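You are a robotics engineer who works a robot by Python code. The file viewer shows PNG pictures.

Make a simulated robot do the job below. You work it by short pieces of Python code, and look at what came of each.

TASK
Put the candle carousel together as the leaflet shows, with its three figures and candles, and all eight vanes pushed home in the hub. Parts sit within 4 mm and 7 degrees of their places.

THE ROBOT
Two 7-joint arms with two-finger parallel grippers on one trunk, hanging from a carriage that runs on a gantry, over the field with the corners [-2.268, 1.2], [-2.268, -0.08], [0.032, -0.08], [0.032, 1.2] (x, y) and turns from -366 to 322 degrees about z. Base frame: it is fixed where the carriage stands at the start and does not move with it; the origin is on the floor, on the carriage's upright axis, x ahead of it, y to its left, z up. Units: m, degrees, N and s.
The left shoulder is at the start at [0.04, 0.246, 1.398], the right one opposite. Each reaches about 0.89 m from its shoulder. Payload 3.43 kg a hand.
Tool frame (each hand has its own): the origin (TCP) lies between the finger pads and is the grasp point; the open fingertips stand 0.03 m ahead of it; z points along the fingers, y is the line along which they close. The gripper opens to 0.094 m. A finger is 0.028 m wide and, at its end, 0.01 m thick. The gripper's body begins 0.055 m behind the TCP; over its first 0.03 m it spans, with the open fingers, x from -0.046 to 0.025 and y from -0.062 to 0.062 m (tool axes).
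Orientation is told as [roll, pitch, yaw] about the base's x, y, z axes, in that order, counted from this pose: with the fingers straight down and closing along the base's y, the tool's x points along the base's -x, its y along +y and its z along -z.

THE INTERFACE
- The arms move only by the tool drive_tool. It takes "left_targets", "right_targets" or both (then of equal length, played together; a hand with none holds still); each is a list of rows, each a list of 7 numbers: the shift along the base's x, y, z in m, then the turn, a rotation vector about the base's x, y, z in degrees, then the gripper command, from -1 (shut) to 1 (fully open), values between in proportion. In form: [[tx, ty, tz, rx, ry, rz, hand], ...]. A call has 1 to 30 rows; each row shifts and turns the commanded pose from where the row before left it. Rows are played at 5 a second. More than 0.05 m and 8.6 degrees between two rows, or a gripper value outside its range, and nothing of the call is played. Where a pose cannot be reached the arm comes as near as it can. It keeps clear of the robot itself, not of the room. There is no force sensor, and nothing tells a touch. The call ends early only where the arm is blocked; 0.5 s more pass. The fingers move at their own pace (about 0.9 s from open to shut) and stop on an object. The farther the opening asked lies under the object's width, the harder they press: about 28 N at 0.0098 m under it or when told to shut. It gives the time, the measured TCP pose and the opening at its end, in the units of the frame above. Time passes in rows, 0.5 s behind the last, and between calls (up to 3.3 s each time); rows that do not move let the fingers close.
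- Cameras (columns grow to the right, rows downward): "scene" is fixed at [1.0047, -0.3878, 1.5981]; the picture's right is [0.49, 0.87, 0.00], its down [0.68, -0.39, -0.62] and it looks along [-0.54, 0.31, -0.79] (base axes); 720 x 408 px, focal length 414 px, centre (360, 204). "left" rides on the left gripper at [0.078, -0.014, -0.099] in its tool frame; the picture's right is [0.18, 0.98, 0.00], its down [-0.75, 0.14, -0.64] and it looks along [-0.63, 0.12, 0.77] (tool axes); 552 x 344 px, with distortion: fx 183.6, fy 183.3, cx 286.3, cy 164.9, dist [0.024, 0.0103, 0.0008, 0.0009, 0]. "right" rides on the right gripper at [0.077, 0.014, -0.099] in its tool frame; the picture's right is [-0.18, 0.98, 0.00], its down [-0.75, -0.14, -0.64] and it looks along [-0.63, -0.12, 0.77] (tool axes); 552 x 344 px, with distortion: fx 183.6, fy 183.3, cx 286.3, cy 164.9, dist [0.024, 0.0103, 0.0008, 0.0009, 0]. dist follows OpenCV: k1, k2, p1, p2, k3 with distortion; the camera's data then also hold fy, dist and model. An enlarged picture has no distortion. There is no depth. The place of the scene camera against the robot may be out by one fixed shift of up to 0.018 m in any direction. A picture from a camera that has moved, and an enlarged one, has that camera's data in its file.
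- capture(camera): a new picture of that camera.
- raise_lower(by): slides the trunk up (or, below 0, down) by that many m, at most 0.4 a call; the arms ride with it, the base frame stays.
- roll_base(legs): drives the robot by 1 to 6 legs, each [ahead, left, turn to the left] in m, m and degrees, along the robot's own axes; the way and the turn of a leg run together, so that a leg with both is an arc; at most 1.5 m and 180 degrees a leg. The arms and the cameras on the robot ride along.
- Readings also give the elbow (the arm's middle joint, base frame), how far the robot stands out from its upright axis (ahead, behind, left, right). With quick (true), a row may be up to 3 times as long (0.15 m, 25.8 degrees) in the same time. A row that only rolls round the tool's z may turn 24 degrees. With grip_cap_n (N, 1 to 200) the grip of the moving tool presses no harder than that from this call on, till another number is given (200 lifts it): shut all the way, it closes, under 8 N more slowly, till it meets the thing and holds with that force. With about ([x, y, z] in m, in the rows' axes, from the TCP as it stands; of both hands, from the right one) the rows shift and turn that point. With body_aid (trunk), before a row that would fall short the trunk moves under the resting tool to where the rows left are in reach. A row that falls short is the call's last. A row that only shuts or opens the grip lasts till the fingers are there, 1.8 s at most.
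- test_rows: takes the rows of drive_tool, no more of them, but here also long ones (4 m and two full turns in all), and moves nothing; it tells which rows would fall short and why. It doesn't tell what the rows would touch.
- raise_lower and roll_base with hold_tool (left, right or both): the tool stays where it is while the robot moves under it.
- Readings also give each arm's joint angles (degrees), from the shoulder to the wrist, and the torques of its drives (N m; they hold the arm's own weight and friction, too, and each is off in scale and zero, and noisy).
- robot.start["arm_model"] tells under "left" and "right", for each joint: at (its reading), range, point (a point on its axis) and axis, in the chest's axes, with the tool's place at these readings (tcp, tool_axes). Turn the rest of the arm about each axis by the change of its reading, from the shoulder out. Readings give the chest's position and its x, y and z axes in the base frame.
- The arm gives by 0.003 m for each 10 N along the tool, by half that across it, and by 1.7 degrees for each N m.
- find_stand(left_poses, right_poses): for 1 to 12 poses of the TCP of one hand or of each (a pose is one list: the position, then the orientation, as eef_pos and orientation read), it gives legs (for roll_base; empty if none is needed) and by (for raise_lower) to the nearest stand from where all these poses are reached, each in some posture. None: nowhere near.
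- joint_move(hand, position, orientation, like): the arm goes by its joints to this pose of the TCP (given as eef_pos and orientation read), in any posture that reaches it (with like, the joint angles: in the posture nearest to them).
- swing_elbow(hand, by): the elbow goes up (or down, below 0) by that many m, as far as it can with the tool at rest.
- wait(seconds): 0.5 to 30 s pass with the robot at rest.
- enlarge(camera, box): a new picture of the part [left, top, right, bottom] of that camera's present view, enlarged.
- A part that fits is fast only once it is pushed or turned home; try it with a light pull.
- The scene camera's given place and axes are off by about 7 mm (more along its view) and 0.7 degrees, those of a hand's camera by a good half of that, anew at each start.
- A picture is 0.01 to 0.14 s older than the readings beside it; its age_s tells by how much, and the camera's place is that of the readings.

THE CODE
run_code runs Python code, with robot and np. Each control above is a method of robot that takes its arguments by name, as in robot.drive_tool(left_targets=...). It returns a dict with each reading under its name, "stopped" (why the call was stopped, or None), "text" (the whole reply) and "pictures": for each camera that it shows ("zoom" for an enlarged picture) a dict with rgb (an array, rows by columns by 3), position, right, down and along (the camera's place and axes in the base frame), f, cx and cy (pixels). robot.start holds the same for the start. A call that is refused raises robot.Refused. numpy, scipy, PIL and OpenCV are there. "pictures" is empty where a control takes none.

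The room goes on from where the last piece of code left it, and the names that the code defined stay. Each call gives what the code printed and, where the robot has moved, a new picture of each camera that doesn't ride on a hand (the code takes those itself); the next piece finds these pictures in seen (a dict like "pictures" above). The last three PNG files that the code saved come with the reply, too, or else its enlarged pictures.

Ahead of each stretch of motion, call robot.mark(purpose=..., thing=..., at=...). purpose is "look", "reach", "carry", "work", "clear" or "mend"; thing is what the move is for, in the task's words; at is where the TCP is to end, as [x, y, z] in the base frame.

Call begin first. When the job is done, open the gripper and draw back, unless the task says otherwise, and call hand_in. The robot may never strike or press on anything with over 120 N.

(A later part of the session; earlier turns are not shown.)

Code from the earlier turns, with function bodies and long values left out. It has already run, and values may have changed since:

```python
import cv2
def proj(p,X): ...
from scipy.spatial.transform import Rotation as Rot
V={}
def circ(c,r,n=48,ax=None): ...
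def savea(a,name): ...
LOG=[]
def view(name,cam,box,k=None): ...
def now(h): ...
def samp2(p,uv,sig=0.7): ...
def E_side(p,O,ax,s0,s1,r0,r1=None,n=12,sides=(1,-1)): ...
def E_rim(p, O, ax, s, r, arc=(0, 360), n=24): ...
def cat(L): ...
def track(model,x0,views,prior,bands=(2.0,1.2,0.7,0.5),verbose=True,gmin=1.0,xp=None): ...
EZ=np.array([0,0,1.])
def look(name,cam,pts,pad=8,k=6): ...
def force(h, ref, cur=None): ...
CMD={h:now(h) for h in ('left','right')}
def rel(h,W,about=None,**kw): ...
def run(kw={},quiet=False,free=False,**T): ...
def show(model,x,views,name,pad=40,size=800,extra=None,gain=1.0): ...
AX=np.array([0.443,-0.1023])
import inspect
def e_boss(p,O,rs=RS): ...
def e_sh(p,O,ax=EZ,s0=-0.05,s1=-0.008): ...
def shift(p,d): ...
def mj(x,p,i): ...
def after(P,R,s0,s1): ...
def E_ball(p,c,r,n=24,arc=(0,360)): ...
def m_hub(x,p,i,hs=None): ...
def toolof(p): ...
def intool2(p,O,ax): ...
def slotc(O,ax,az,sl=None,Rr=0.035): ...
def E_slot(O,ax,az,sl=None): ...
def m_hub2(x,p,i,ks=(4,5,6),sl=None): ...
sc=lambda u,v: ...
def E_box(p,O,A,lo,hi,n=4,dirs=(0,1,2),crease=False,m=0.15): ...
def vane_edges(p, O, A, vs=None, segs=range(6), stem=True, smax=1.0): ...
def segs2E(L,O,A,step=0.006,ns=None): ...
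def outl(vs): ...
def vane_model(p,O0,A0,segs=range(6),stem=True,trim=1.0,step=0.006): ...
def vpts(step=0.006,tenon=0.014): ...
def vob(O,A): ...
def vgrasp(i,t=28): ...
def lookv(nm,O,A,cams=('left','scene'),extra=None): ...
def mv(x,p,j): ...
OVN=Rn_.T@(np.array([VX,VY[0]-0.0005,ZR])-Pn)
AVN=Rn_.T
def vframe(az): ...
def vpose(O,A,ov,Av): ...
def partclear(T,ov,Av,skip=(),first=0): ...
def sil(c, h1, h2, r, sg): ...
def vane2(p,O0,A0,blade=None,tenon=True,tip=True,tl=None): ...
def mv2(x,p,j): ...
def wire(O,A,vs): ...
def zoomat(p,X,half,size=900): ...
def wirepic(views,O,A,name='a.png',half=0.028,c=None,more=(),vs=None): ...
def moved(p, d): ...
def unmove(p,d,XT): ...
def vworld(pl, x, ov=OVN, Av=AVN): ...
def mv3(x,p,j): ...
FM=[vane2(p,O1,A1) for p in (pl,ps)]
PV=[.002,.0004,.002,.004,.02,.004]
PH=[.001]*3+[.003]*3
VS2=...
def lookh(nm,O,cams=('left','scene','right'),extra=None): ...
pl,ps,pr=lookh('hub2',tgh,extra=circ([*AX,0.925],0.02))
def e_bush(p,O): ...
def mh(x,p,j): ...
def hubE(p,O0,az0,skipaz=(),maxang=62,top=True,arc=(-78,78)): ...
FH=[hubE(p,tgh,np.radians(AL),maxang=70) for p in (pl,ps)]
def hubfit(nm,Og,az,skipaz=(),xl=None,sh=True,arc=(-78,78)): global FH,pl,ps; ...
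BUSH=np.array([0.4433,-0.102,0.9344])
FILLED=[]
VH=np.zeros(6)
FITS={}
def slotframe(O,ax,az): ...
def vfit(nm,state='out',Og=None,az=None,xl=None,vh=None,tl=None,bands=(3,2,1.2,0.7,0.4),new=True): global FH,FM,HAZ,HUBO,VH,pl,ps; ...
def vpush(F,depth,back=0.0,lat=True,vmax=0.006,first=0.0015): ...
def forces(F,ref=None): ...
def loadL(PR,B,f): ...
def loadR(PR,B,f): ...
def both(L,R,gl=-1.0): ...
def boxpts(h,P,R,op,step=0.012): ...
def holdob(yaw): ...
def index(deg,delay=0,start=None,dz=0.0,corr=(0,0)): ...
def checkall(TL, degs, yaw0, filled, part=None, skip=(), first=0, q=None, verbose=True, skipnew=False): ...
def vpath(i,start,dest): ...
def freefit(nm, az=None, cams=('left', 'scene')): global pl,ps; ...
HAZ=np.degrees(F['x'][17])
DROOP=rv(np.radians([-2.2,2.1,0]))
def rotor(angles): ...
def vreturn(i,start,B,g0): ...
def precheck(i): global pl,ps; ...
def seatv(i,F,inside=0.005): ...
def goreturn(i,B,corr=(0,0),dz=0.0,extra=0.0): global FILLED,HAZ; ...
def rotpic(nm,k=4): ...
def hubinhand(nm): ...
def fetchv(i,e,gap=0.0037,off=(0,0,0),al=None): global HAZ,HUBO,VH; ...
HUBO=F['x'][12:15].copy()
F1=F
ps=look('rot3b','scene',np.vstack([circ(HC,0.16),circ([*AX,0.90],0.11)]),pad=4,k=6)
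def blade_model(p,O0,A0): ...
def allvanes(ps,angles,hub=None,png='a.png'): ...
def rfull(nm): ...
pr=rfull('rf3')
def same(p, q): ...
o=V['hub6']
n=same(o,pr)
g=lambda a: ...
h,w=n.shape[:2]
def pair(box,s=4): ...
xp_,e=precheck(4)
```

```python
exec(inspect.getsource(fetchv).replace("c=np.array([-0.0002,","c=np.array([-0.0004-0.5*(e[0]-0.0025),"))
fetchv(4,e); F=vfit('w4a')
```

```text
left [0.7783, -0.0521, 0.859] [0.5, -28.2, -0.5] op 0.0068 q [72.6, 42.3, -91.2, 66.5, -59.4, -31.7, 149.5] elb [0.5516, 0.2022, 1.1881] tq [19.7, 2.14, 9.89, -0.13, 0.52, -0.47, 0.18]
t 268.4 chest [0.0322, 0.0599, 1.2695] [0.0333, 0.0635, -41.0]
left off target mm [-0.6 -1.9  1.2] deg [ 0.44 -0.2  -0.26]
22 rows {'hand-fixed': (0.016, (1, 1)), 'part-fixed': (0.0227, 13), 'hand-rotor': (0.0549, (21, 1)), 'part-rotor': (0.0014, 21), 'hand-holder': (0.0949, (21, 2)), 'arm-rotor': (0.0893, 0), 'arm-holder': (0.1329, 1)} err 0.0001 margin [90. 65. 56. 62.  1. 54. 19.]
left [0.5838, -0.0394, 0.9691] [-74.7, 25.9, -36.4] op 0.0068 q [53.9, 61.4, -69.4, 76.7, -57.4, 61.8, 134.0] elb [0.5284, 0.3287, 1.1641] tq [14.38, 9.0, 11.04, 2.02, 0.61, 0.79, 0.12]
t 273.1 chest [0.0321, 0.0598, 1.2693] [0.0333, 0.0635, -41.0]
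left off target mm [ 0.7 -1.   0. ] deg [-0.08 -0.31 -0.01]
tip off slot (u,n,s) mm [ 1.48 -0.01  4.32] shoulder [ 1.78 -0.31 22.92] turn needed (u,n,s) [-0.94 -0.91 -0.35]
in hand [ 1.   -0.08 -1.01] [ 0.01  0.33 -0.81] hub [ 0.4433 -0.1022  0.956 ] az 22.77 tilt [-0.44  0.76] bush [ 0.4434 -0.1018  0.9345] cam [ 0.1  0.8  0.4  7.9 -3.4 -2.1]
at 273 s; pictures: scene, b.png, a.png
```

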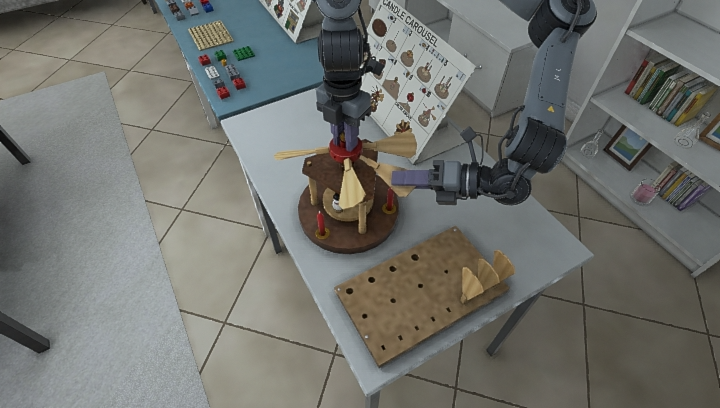

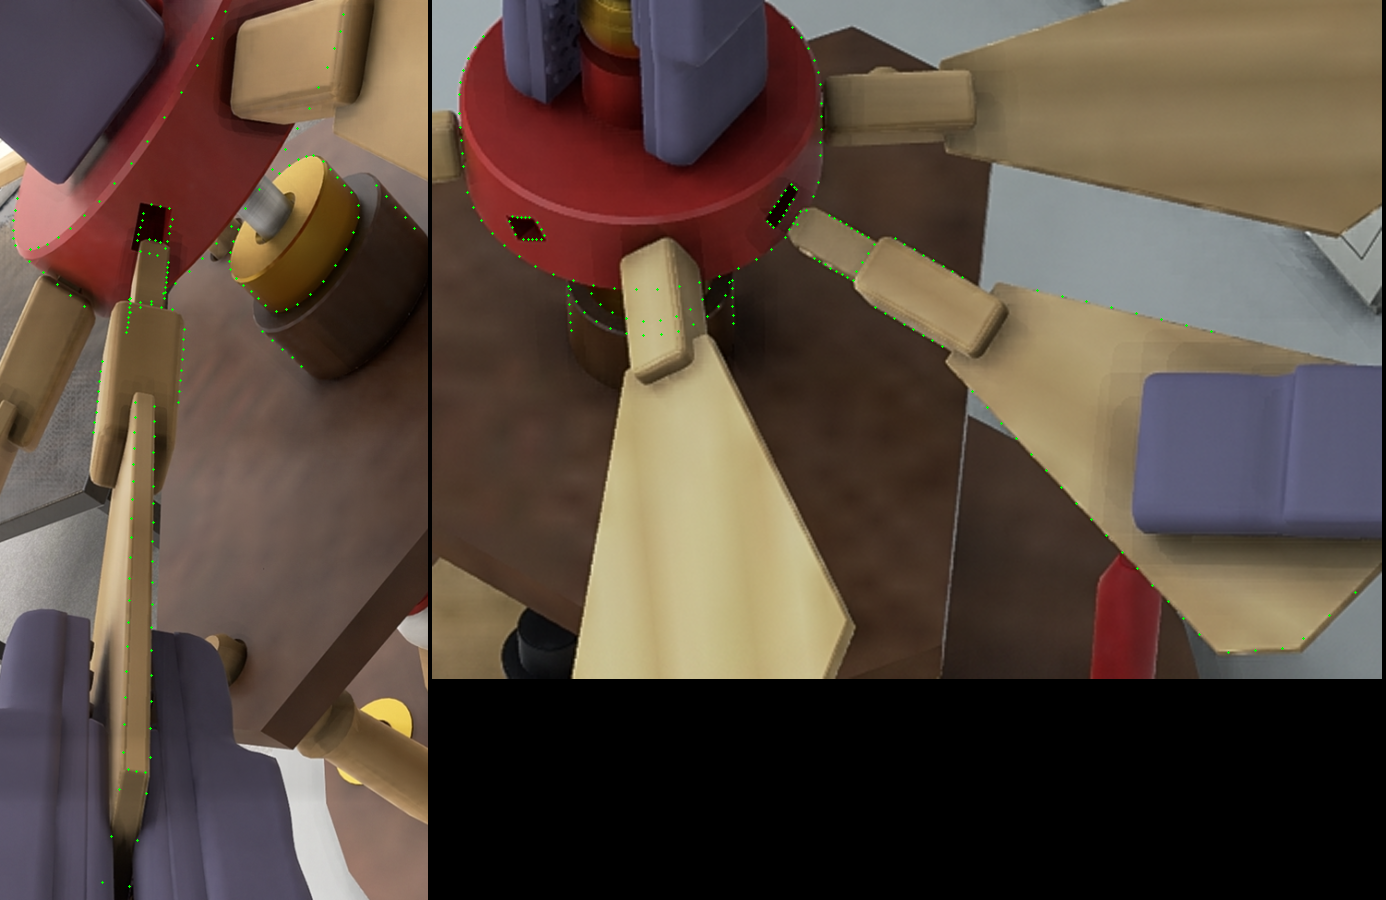

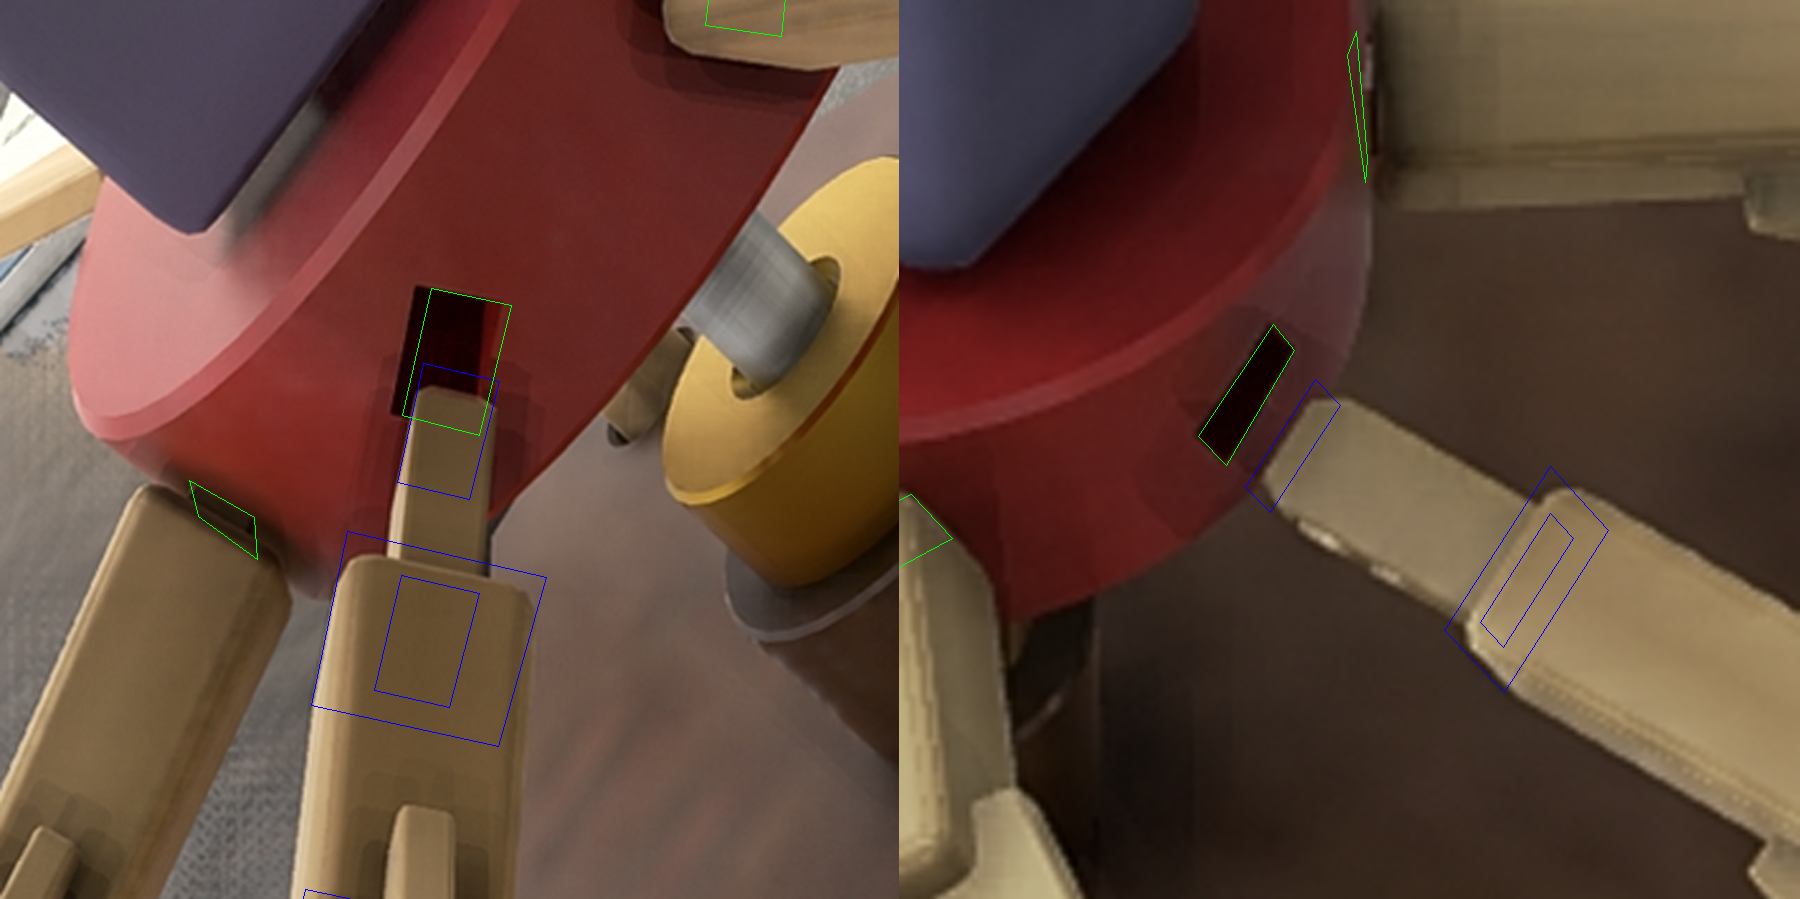

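```python
def hidden(p,X,poses,margin=0.0012):
    # which points lie behind one of the vanes (boxes round tenon, stem, blade)
    out=np.zeros(len(X),bool)
    for O,A in poses:
        c=A.T@(p['position']-O); Y=(X-O)@A; D=c-Y
        for lo,hi in (([-0.004,-0.0024,-0.0186],[0.004,0.0024,0]),([-0.006,-0.006,0],[0.006,0.006,0.028]),([-0.014,-0.0015,0.024],[0.014,0.0015,0.045]),([-0.021,-0.0015,0.045],[0.021,0.0015,0.07]),([-0.03,-0.0015,0.07],[0.03,0.0015,0.118])):
            lo=np.array(lo)-margin; hi=np.array(hi)+margin; t0=(lo-Y)/D; t1=(hi-Y)/D; a=np.minimum(t0,t1).max(1); b=np.maximum(t0,t1).min(1); out|=(b>np.maximum(a,0))&(a<1)
    return out
def vfit(nm,state='out',Og=None,az=None,xl=None,vh=None,tl=None,bands=(2.2,1.5,1.0,0.6,0.4),new=True):
    global pl,ps,FH,FM,VH,HUBO,HAZ
    Og=HUBO if Og is None else Og; az=HAZ if az is None else az; vh=VH if vh is None else vh
    P,R=now('left'); O=P+R@OVN; A=R@AVN
    X=np.vstack([circ(Og,0.038),circ(Og+[0,0,0.02],0.038),circ([*AX,0.925],0.02),vob(O,A)[:,:3]])
    if new: pl=look(nm+'l','left',X,pad=6,k=6); ps=look(nm+'s','scene',X,pad=4)
    xl=np.zeros(6) if xl is None else xl; x0=np.array([*vh,*xl,*Og,0,0,np.radians(az),*BUSH]); O,A=vworld(pl,x0)
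    sk=[az+a for a in FILLED]+([az] if state!='out' else [])
    FH=[hubE(p,Og,np.radians(az),maxang=70,skipaz=sk) for p in (pl,ps)]; FM=[vane2(p,O,A,tenon=state!='home',tip=state=='out',tl=tl) for p in (pl,ps)]
    others=[(lambda S,B:(S,B@DROOP))(*slotframe(Og,EZ,np.radians(az+a))) for a in FILLED]
    def fixedE(x,p,j):
        b=x[18:21]; return cat([FH[j](x[12:15],np.array([x[15],x[16],1]),x[17])]+([e_bush(p,b)] if j==0 else [E_side(p,b,EZ,-0.026,-0.013,0.0166,n=6),E_rim(p,b,EZ,-0.0111,0.0126,(-70,70),10),E_rim(p,b,EZ,-0.0112,0.0163,(-80,80),14)]))
    keep=[~hidden(p,fixedE(x0,p,j)[0],others+[(O,A)],0.001) for j,p in enumerate((pl,ps))]
    def m(x,p,j):
        O,A=vworld(pl,x); X,T=fixedE(x,p,j); XT=cat([FM[j](O,A),(X[keep[j]],T[keep[j]])])
        return unmove(pl,x[6:12],XT) if j==0 else XT
    xp=x0.copy(); xp[:12]=0; best=None
    def score(x):
        sc_=0
        for j,p in enumerate((pl,ps)):
            X,Tn=m(x,p,j); uv=proj(p,X); t=proj(p,X+1e-4*Tn)-uv; t/=np.linalg.norm(t,axis=1)[:,None]+1e-12; nn=np.stack([-t[:,1],t[:,0]],1)
            g=np.linalg.norm(np.sqrt(samp2(p,uv+1.2*nn)+8)-np.sqrt(samp2(p,uv-1.2*nn)+8),axis=-1); sc_+=np.minimum(g,2.0).sum()
        return sc_
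    Pt,Rt=toolof(pl); Pr,Rr=now('left'); d0=(Pr+CMD['left'][0])/2-Pt
    for st in (np.zeros(3),d0,-0.001*A[:,1],0.001*A[:,1]):
        x1=x0.copy(); x1[6:9]+=st
        x=track(m,x1,[pl,ps],PV+PH+[.0015,.0015,.0005,.005,.005,.005,.001,.001,.0003],bands=bands,xp=xp,verbose=False); s_=score(x)
        if best is None or s_>best[0]: best=(s_,x)
    x=best[1]
    O,A=vworld(pl,x); S,B=slotframe(x[12:15],np.array([x[15],x[16],1]),x[17]); tip=O-VS2[14]*A[:,2]
    w=Rot.from_matrix(B@A.T).as_rotvec()
    print('tip off slot (u,n,s) mm',(B.T@(tip-S)*1e3).round(2),'shoulder',(B.T@(O-S)*1e3).round(2),'turn needed (u,n,s)',np.degrees(B.T@w).round(2))
    print('in hand',(x[:3]*1e3).round(2),np.degrees(x[3:6]).round(2),'hub',x[12:15].round(4),'az %.2f'%np.degrees(x[17]),'tilt',np.degrees(x[15:17]).round(2),'bush',x[18:21].round(4),'cam',(x[6:12]*1e3).round(1))
    wirepic([moved(pl,x[6:12]),ps],O,A,c=S+0.008*B[:,2],more=[[*slotc(x[12:15],np.array([x[15],x[16],1]),x[17]+k*np.pi/4)[[0,1,2,3,0]]] for k in (-1,0,1)])
    F=dict(x=x,O=O,A=A,S=S,B=B,tip=tip,w=w,hand=toolof(moved(pl,x[6:12])),log=LOG[-1],m=m); FITS[nm]=F; VH=x[:6].copy(); return F
F=vfit('w4a',new=False,vh=np.array([0.001,0,-0.001,0,0,0])); show(F['m'],F['x'],[pl,ps],'b.png',size=900,pad=15)
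```

```text
tip off slot (u,n,s) mm [1.48 0.89 4.12] shoulder [ 1.67  0.79 22.72] turn needed (u,n,s) [-0.32 -0.59  0.95]
in hand [ 0.86 -0.09 -0.87] [ 0.02  0.29 -0.8 ] hub [ 0.4434 -0.102   0.9564] az 22.30 tilt [-0.23 -0.26] bush [ 0.4433 -0.1019  0.9344] cam [-0.2  1.  -0.4  1.8 -1.9 -0.7]
at 273 s; pictures: a.png, b.png
```

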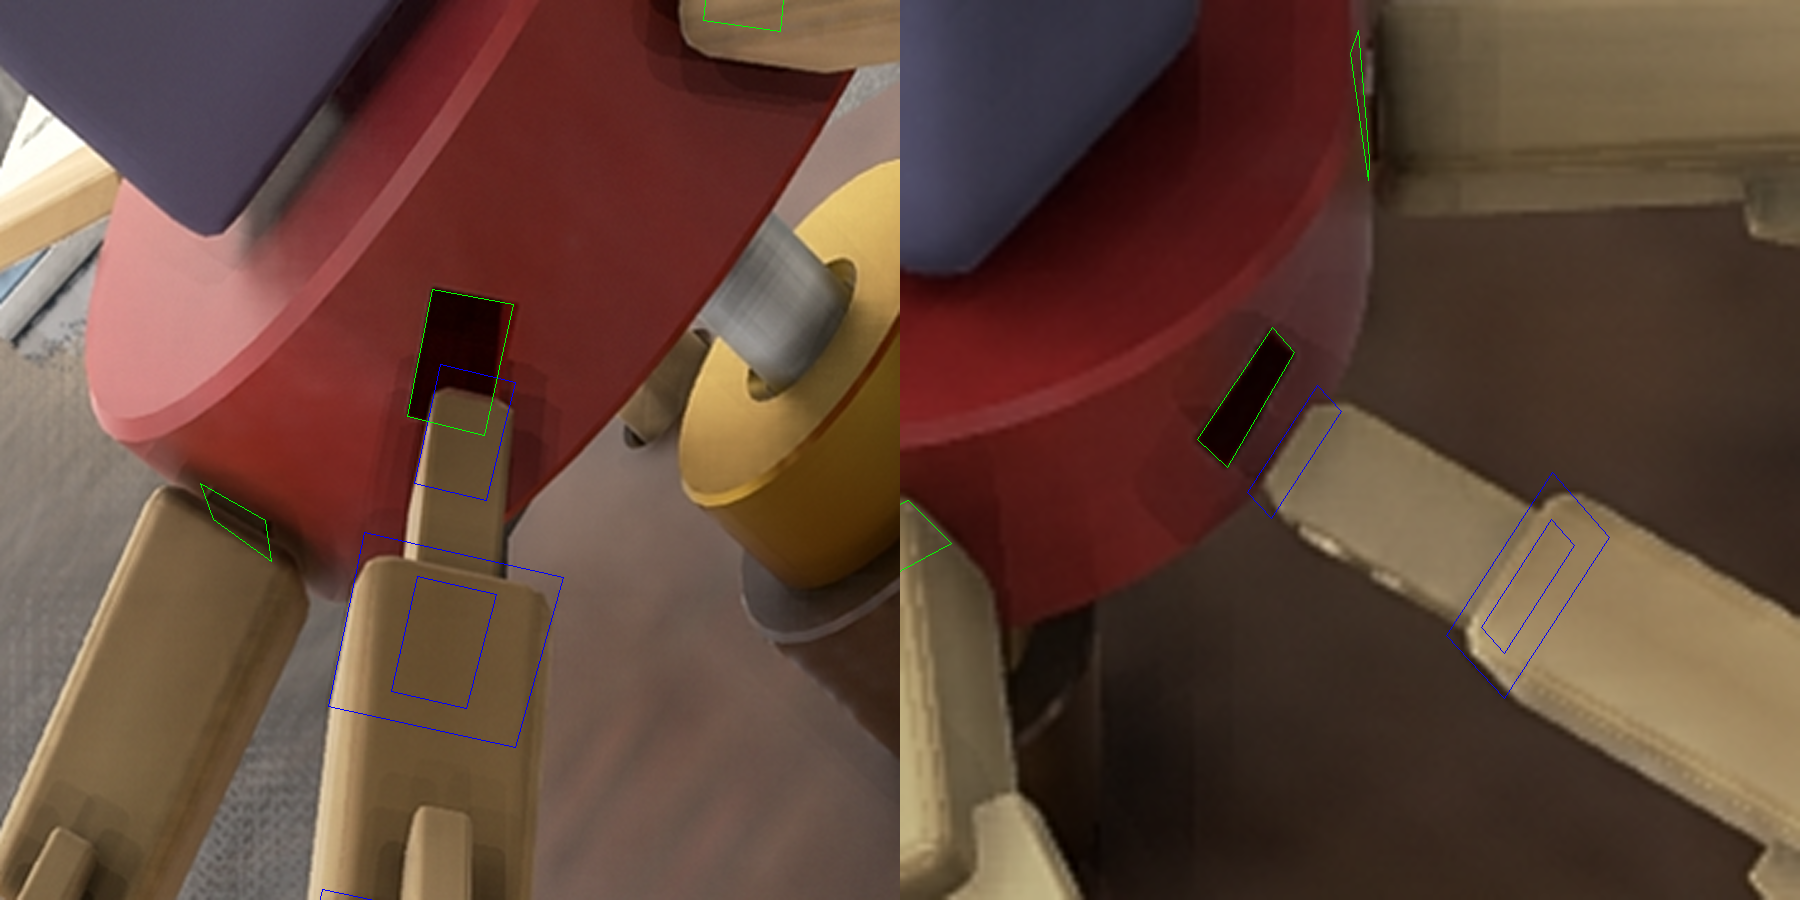

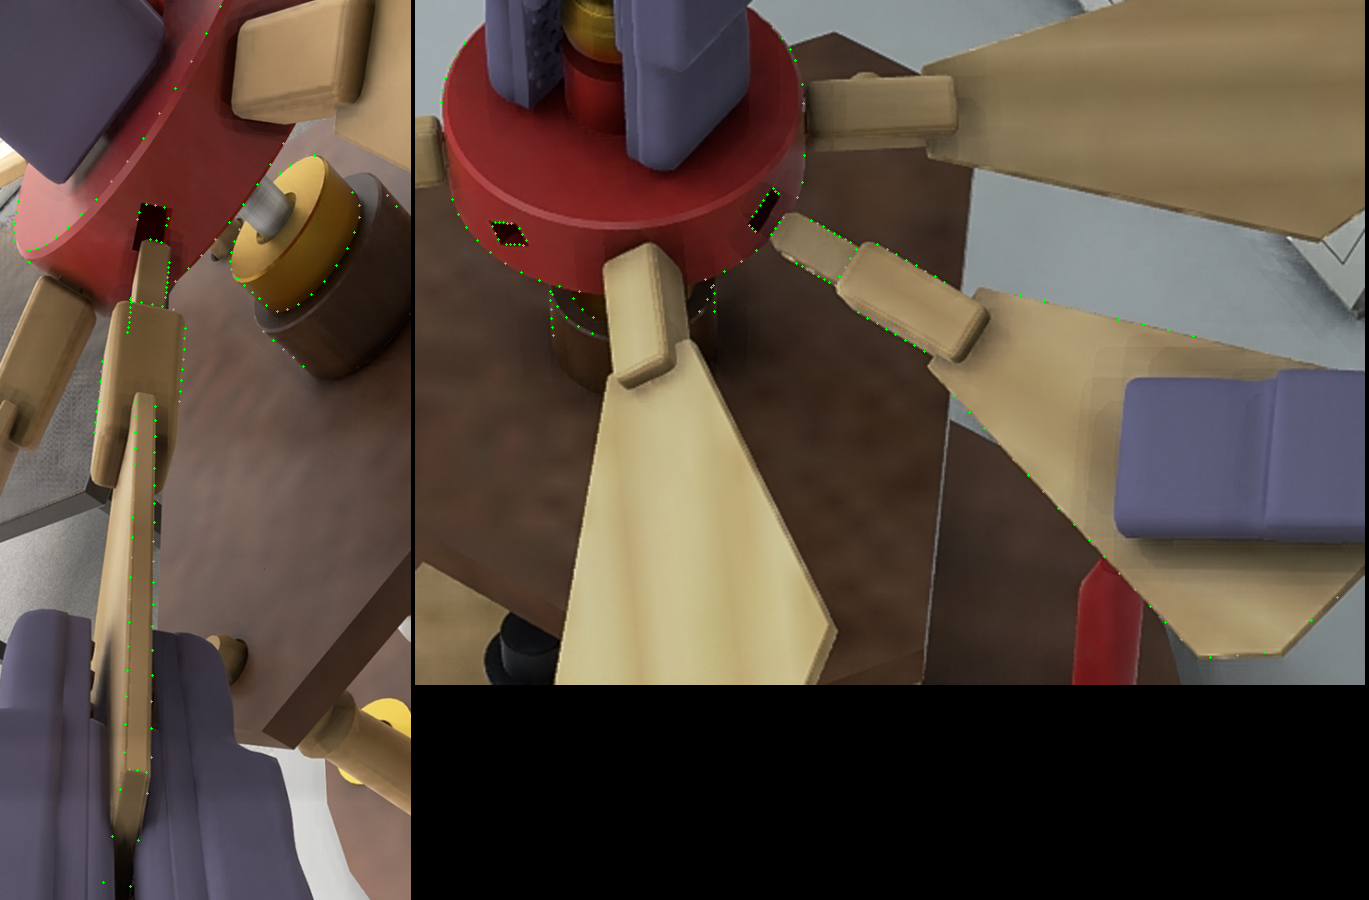

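```python
NRc=seatv(4,F); HUBO=F['x'][12:15].copy(); F1=F; F=vfit('w4b',state='home'); pr=rfull('rf4'); savea(pr['rgb'],'b.png')
```

```text
left [0.5761, -0.0419, 0.9713] [-74.5, 25.9, -36.4] op 0.0068 q [51.9, 62.1, -67.0, 79.3, -56.2, 60.2, 135.8] elb [0.5265, 0.3329, 1.1638] tq [15.02, 8.04, 11.04, 2.2, 0.6, 1.02, 0.21]
t 274.1 chest [0.0322, 0.0599, 1.2693] [0.0333, 0.0635, -41.0]
left off target mm [ 1.7 -0.8  0.8] deg [ 0.06 -0.42 -0.1 ]
entry force on right [-0.3 -0.7 -0.9]
left [0.5618, -0.0474, 0.9708] [-74.4, 25.8, -36.2] op 0.0068 q [48.5, 62.8, -63.7, 83.2, -53.8, 57.6, 138.9] elb [0.5234, 0.3418, 1.1609] tq [13.67, 8.43, 11.27, 3.16, 0.61, 1.24, 0.09]
right [0.4432, -0.104, 1.0074] [-0.1, 0.1, -63.1] op 0.0211 q [117.5, -19.5, -121.7, 81.9, -51.7, 31.1, -143.2] elb [0.2027, -0.2351, 1.3974] tq [18.26, 2.98, 8.92, -3.77, 0.44, -0.37, -0.36]
t 276.0 chest [0.0321, 0.0599, 1.2693] [0.0332, 0.0635, -41.0]
left off target mm [ 0.6 -0.7  0.4] deg [ 0.08 -0.55  0.06]
right off target mm [-1.1 -1.4  0.8] deg [-0.02  0.16 -0.03]
force on left (u,n,s) [1.3 0.8 2.1] on right [ 1.2  1.9 -2. ]
tip off slot (u,n,s) mm [  0.4   -0.19 -18.45] shoulder [ 0.47 -0.37  0.15] turn needed (u,n,s) [-0.55 -0.2   0.89]
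in hand [ 0.42  0.2  -0.17] [ 0.16 -0.07 -0.4 ] hub [ 0.4426 -0.102   0.9563] az 22.16 tilt [-0.18 -0.61] bush [ 0.4431 -0.1021  0.9346] cam [-0.  -0.2 -0.9  0.3 -1.7 -6. ]
at 276 s; pictures: scene, a.png, b.png
```

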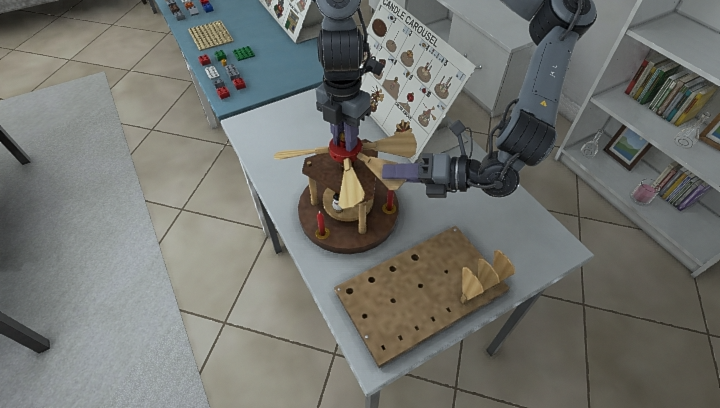

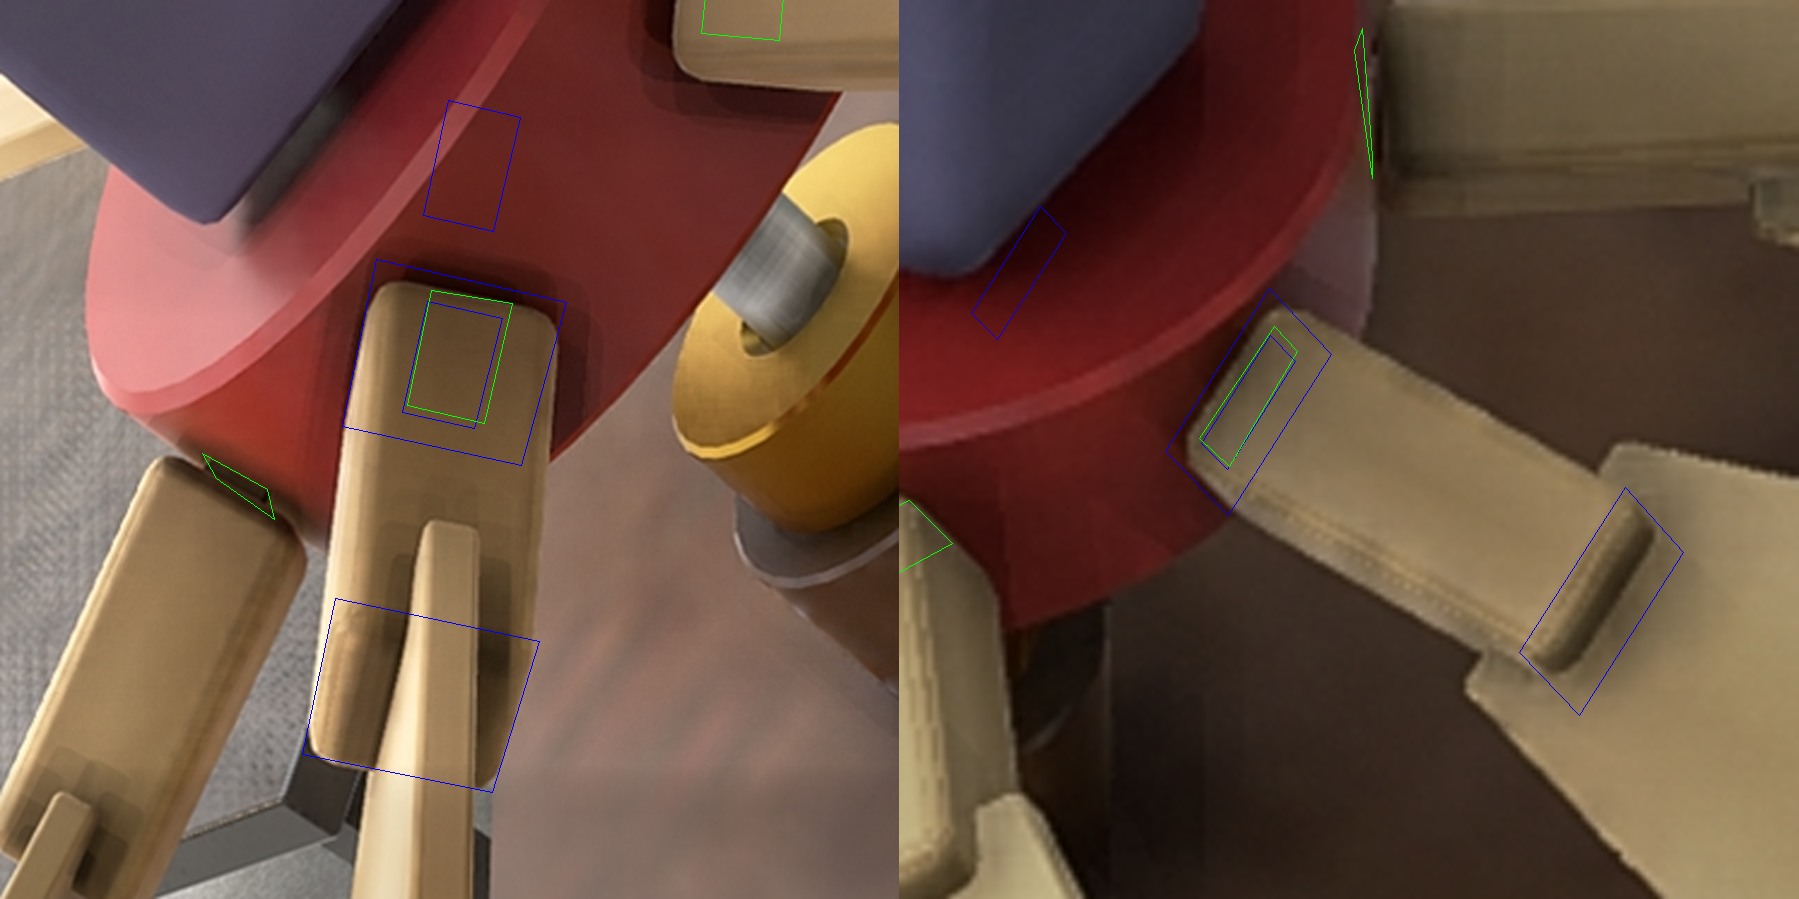

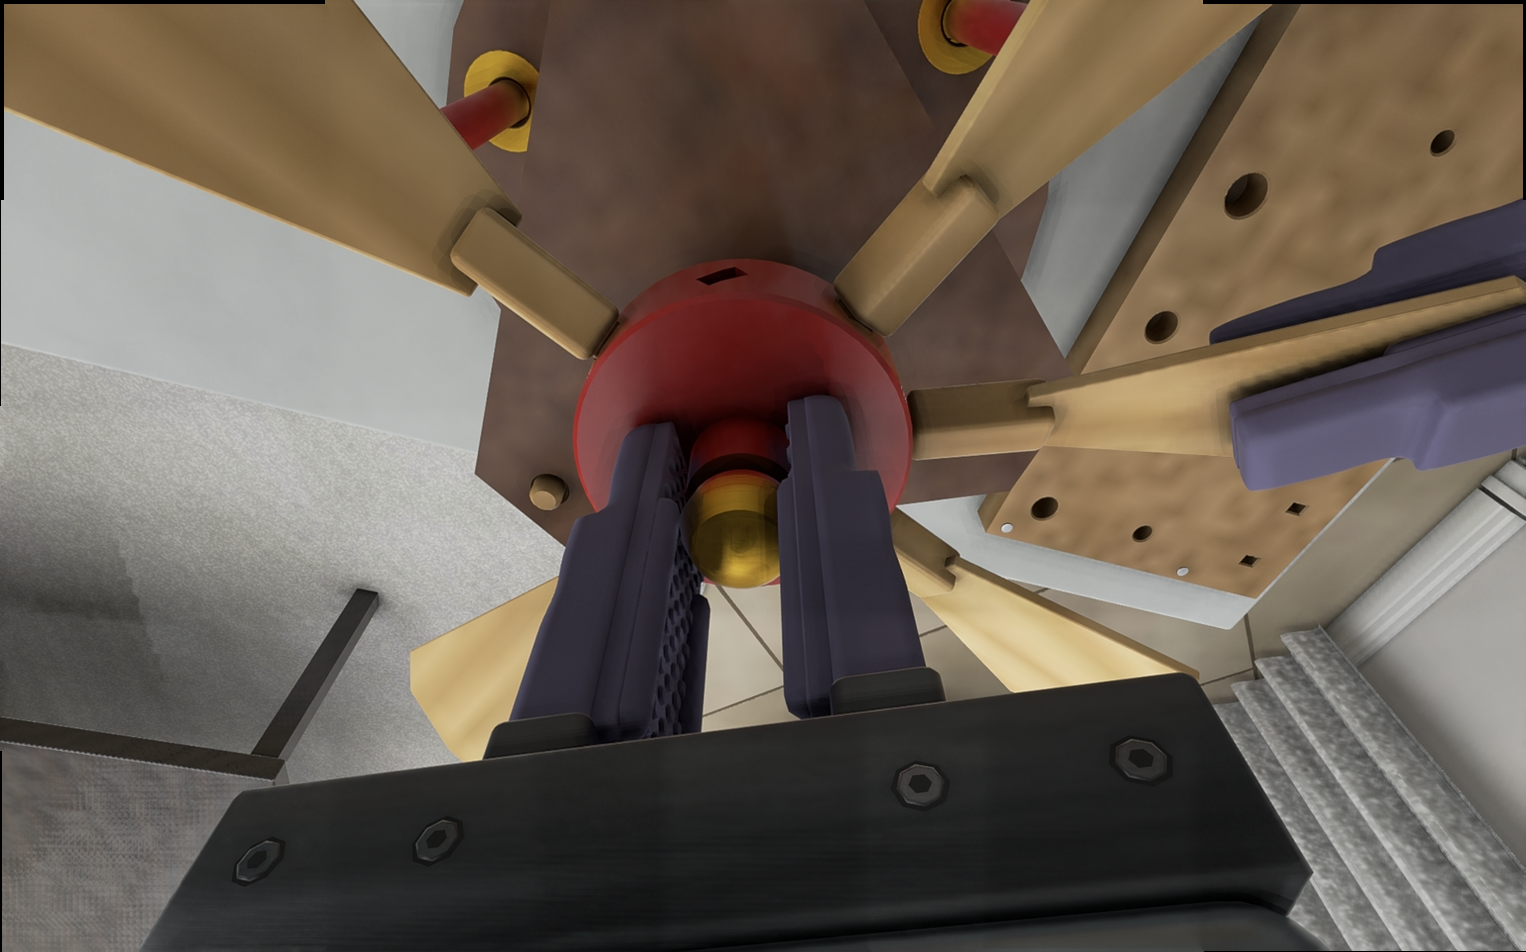

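```python
goreturn(5,F1['B']); xp_,e=precheck(5); _=rotpic('rot5')
```

```text
19 rows {'hand-fixed': (0.015, (18, 2)), 'hand-rotor': (0.0102, (1, 1)), 'hand-holder': (0.065, (17, 10)), 'arm-rotor': (0.1304, 1), 'arm-holder': (0.0875, 17)} err 0.0000 margin [92. 75. 59. 59. 14. 46. 17.]
left off target mm [-0.3 -1.5  2.6] deg [-0.3  -0.15  0.12]
left [0.7762, -0.0118, 0.9258] [0.0, -28.0, -0.2] op 0.0205 q [76.3, 51.8, -87.1, 78.7, -68.0, -32.2, 152.7] elb [0.5569, 0.2553, 1.22] tq [17.8, 3.71, 10.81, 0.03, 0.62, -0.42, 0.13]
right [0.4426, -0.101, 1.0063] [0.0, 0.0, -152.9] op 0.0211 q [105.2, -15.9, -108.1, 77.1, -71.3, 19.2, -64.3] elb [0.2151, -0.2647, 1.345] tq [18.62, 0.58, 10.45, -1.96, 0.14, -0.13, -0.37]
t 281.5 chest [0.0313, 0.0597, 1.2721] [0.0332, 0.0635, -41.0]
left off target mm [ 0.2 -1.   2.2] deg [-0.  -0.  -0.2]
right off target mm [-0.4  1.2 -0.3] deg [-0.03  0.04  0.17]
fit [ 0.7874 -0.0103  0.0224 -0.0025 -0.0064  0.0004 -0.0031] sd*1e3 [0.08 0.08 0.76 1.21 0.51 0.1  0.86] inliers ['21/44', '41/54']
hand error mm [-4.6 -1.5 -0.2]
at 281 s; pictures: scene, a.png, b.png
```

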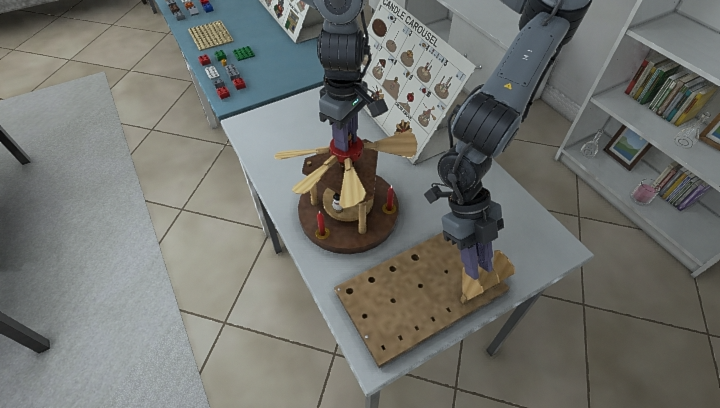

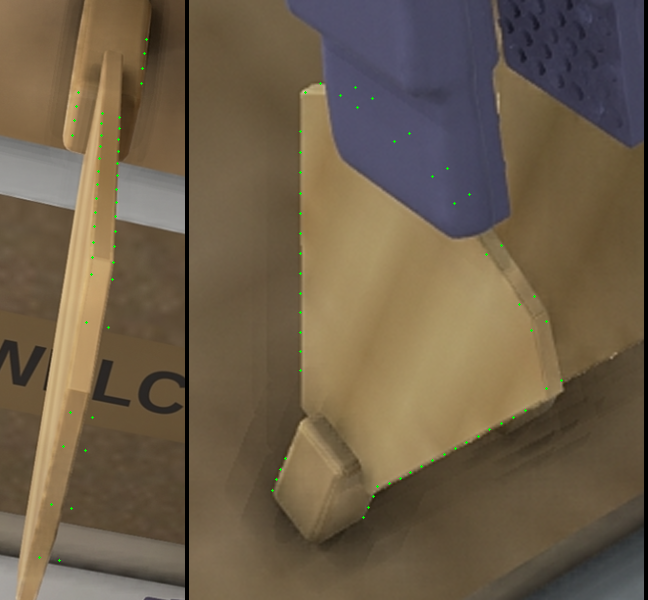

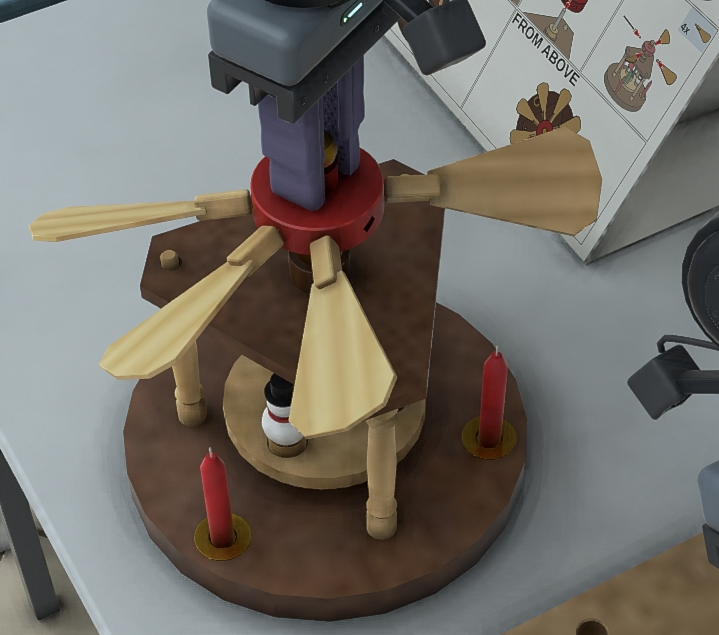

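```python
fetchv(5,np.array([0.0025,-0.0013,0])); F=vfit('w5a')
```

```text
left [0.781, -0.0103, 0.8603] [0.5, -28.0, -0.2] op 0.0066 q [72.2, 48.6, -91.6, 72.5, -58.6, -31.8, 149.5] elb [0.5536, 0.2391, 1.1975] tq [18.64, 1.57, 10.87, 1.24, 0.97, -0.2, 0.28]
t 284.3 chest [0.0329, 0.06, 1.2675] [0.0333, 0.0635, -41.0]
left off target mm [ 1.4 -0.3  2.5] deg [ 0.44 -0.    0.03]
22 rows {'hand-fixed': (0.0158, (1, 1)), 'part-fixed': (0.0243, 0), 'hand-rotor': (0.0549, (21, 1)), 'part-rotor': (0.0014, 21), 'hand-holder': (0.0785, (3, 10)), 'arm-rotor': (0.1151, 0), 'arm-holder': (0.0977, 2)} err 0.0001 margin [90. 72. 56. 65.  2. 53. 19.]
left [0.5834, -0.0412, 0.9717] [-74.6, 26.0, -36.2] op 0.0066 q [53.3, 61.1, -69.3, 76.5, -56.9, 61.5, 133.9] elb [0.5273, 0.3278, 1.1706] tq [14.96, 8.73, 10.83, 1.91, 0.58, 0.87, 0.19]
t 289.0 chest [0.0325, 0.0602, 1.2765] [0.0333, 0.0635, -41.0]
left off target mm [ 0.3 -2.8  2.6] deg [ 0.05 -0.28  0.15]
tip off slot (u,n,s) mm [ 1.13 -2.14  1.54] shoulder [ 1.15 -2.26 20.14] turn needed (u,n,s) [-0.36 -0.05  0.38]
in hand [-0.63 -0.18 -1.22] [ 0.01 -0.31 -0.7 ] hub [ 0.4436 -0.1011  0.9567] az 22.50 tilt [-0.29  0.18] bush [ 0.4429 -0.1017  0.9344] cam [-0.9 -0.  -1.2  1.9  0.8 -2.2]
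at 289 s; pictures: scene, a.png
```

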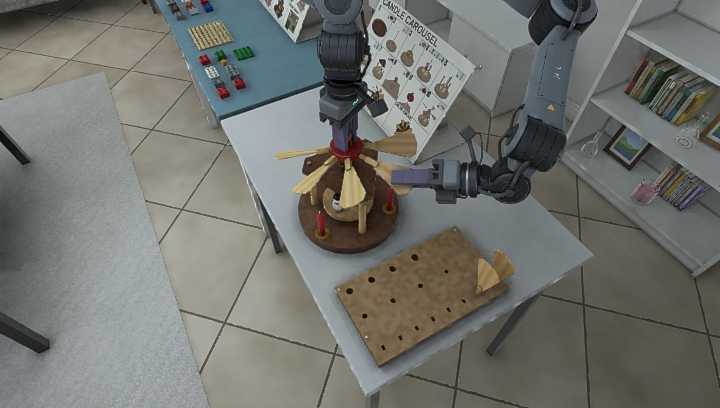

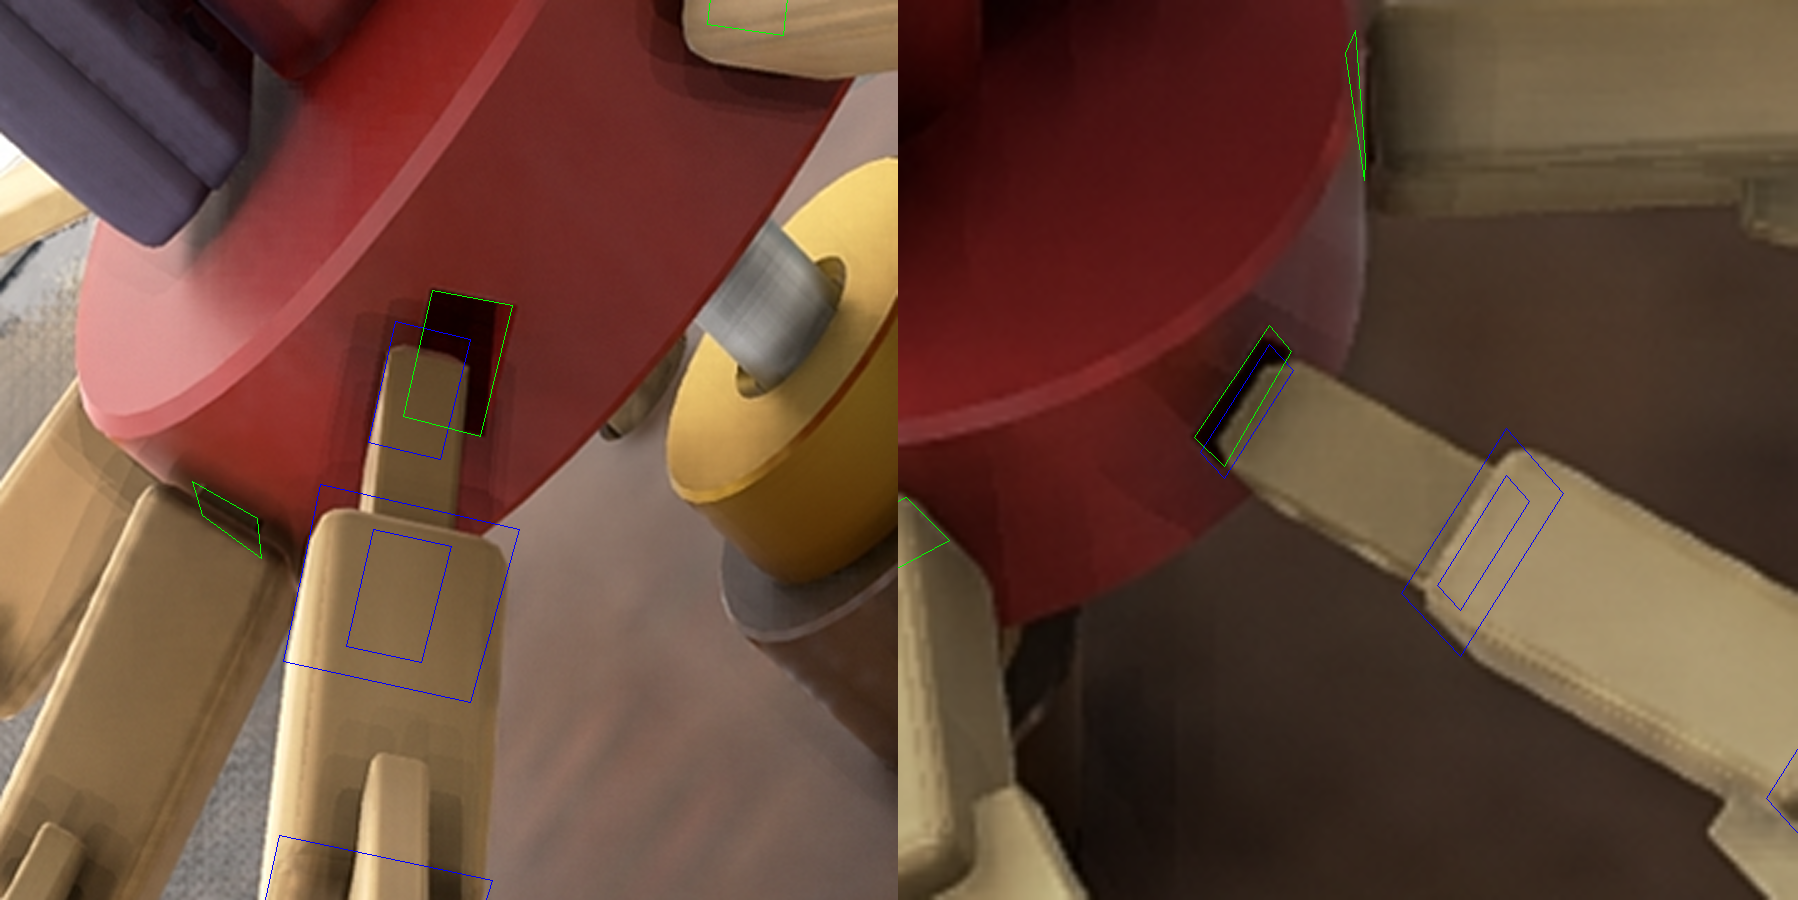

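```python
def seatv(i,F,inside=0.005):
    B=F['B']; er=B[:,2]; d=F['S']-F['tip']; gap=-d@er; la=d+gap*er; assert np.linalg.norm(la)<0.0035 and 0.001<gap<0.008
    P,R=CMD['left']; a=max(0,gap-0.003); tot=gap+inside
    L=[(P,R),(P+0.6*la-0.4*a*er,R),(P+la-a*er,R)]+[(P+la-(a+(tot-a)*f)*er,R) for f in (0.15,0.5,0.85,1)]
    run(left=[(*p,-1.0) for p in L]); fr=B.T@force('right',F['log']); print('entry force on right',fr.round(1)); assert abs(fr[2])<2.5
    rest=VS2[14]-inside-0.0001; T=rel('left',[(-er*rest,None)],acc=0.004,vmax=0.007,vend=0.004); NL=T[-1][:2]; NR=CMD['right']
    fl=[4,8,8,3]; fr=[4,8,8,1]
    robot.mark(purpose='work',thing='vane %d'%(i+1),at=[float(a) for a in NL[0]])
    run(**both([t[:2] for t in T]+[loadL(NL,B,f) for f in fl],[NR]*len(T)+[loadR(NR,B,f) for f in fr])); forces(F)
    return NR
NRc=seatv(5,F); HUBO=F['x'][12:15].copy(); HAZ=np.degrees(F['x'][17]); F1=F; F=vfit('w5b',state='home'); pr=rfull('rf5'); savea(pr['rgb'],'b.png')
```

```text
left [0.5773, -0.0399, 0.9687] [-74.7, 26.1, -36.2] op 0.0066 q [51.5, 61.6, -67.8, 78.0, -55.9, 60.6, 134.8] elb [0.5265, 0.3312, 1.1726] tq [13.78, 9.62, 11.28, 2.26, 0.63, 0.76, 0.13]
t 290.4 chest [0.0324, 0.0601, 1.2765] [0.0332, 0.0635, -41.0]
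left off target mm [ 1.  -0.9  1. ] deg [ 0.04 -0.15  0.19]
entry force on right [-0.2  0.2 -0.5]
left [0.5645, -0.0467, 0.969] [-74.6, 26.0, -36.3] op 0.0066 q [48.9, 61.9, -65.1, 81.1, -54.2, 58.5, 137.1] elb [0.5241, 0.3379, 1.1663] tq [13.79, 9.21, 11.03, 1.76, 0.68, 0.64, 0.12]
right [0.443, -0.1013, 1.0063] [0.1, 0.3, -153.1] op 0.0211 q [104.8, -15.9, -108.4, 77.2, -70.8, 18.5, -64.1] elb [0.2125, -0.2627, 1.3459] tq [17.78, 0.4, 10.45, -1.63, 0.23, -0.01, -0.43]
t 292.5 chest [0.0325, 0.0601, 1.2765] [0.0333, 0.0635, -41.0]
left off target mm [ 1.4 -2.1  1.4] deg [ 0.05 -0.28  0.05]
right off target mm [-0.2  0.9 -0.3] deg [-0.01 -0.22 -0.03]
force on left (u,n,s) [-0.6 -0.7 -0.6] on right [ 0.5 -0.5 -0.3]
tip off slot (u,n,s) mm [  0.5    0.03 -18.37] shoulder [0.65 0.12 0.23] turn needed (u,n,s) [ 0.25 -0.45  0.02]
in hand [-0.62 -0.34 -1.03] [-0.1  -0.5  -0.28] hub [ 0.444  -0.1014  0.9565] az 22.44 tilt [-0.87 -0.07] bush [ 0.4433 -0.1016  0.9345] cam [-2.2 -0.2  0.1  0.   0.4 -5.4]
at 292 s; pictures: scene, a.png, b.png
```

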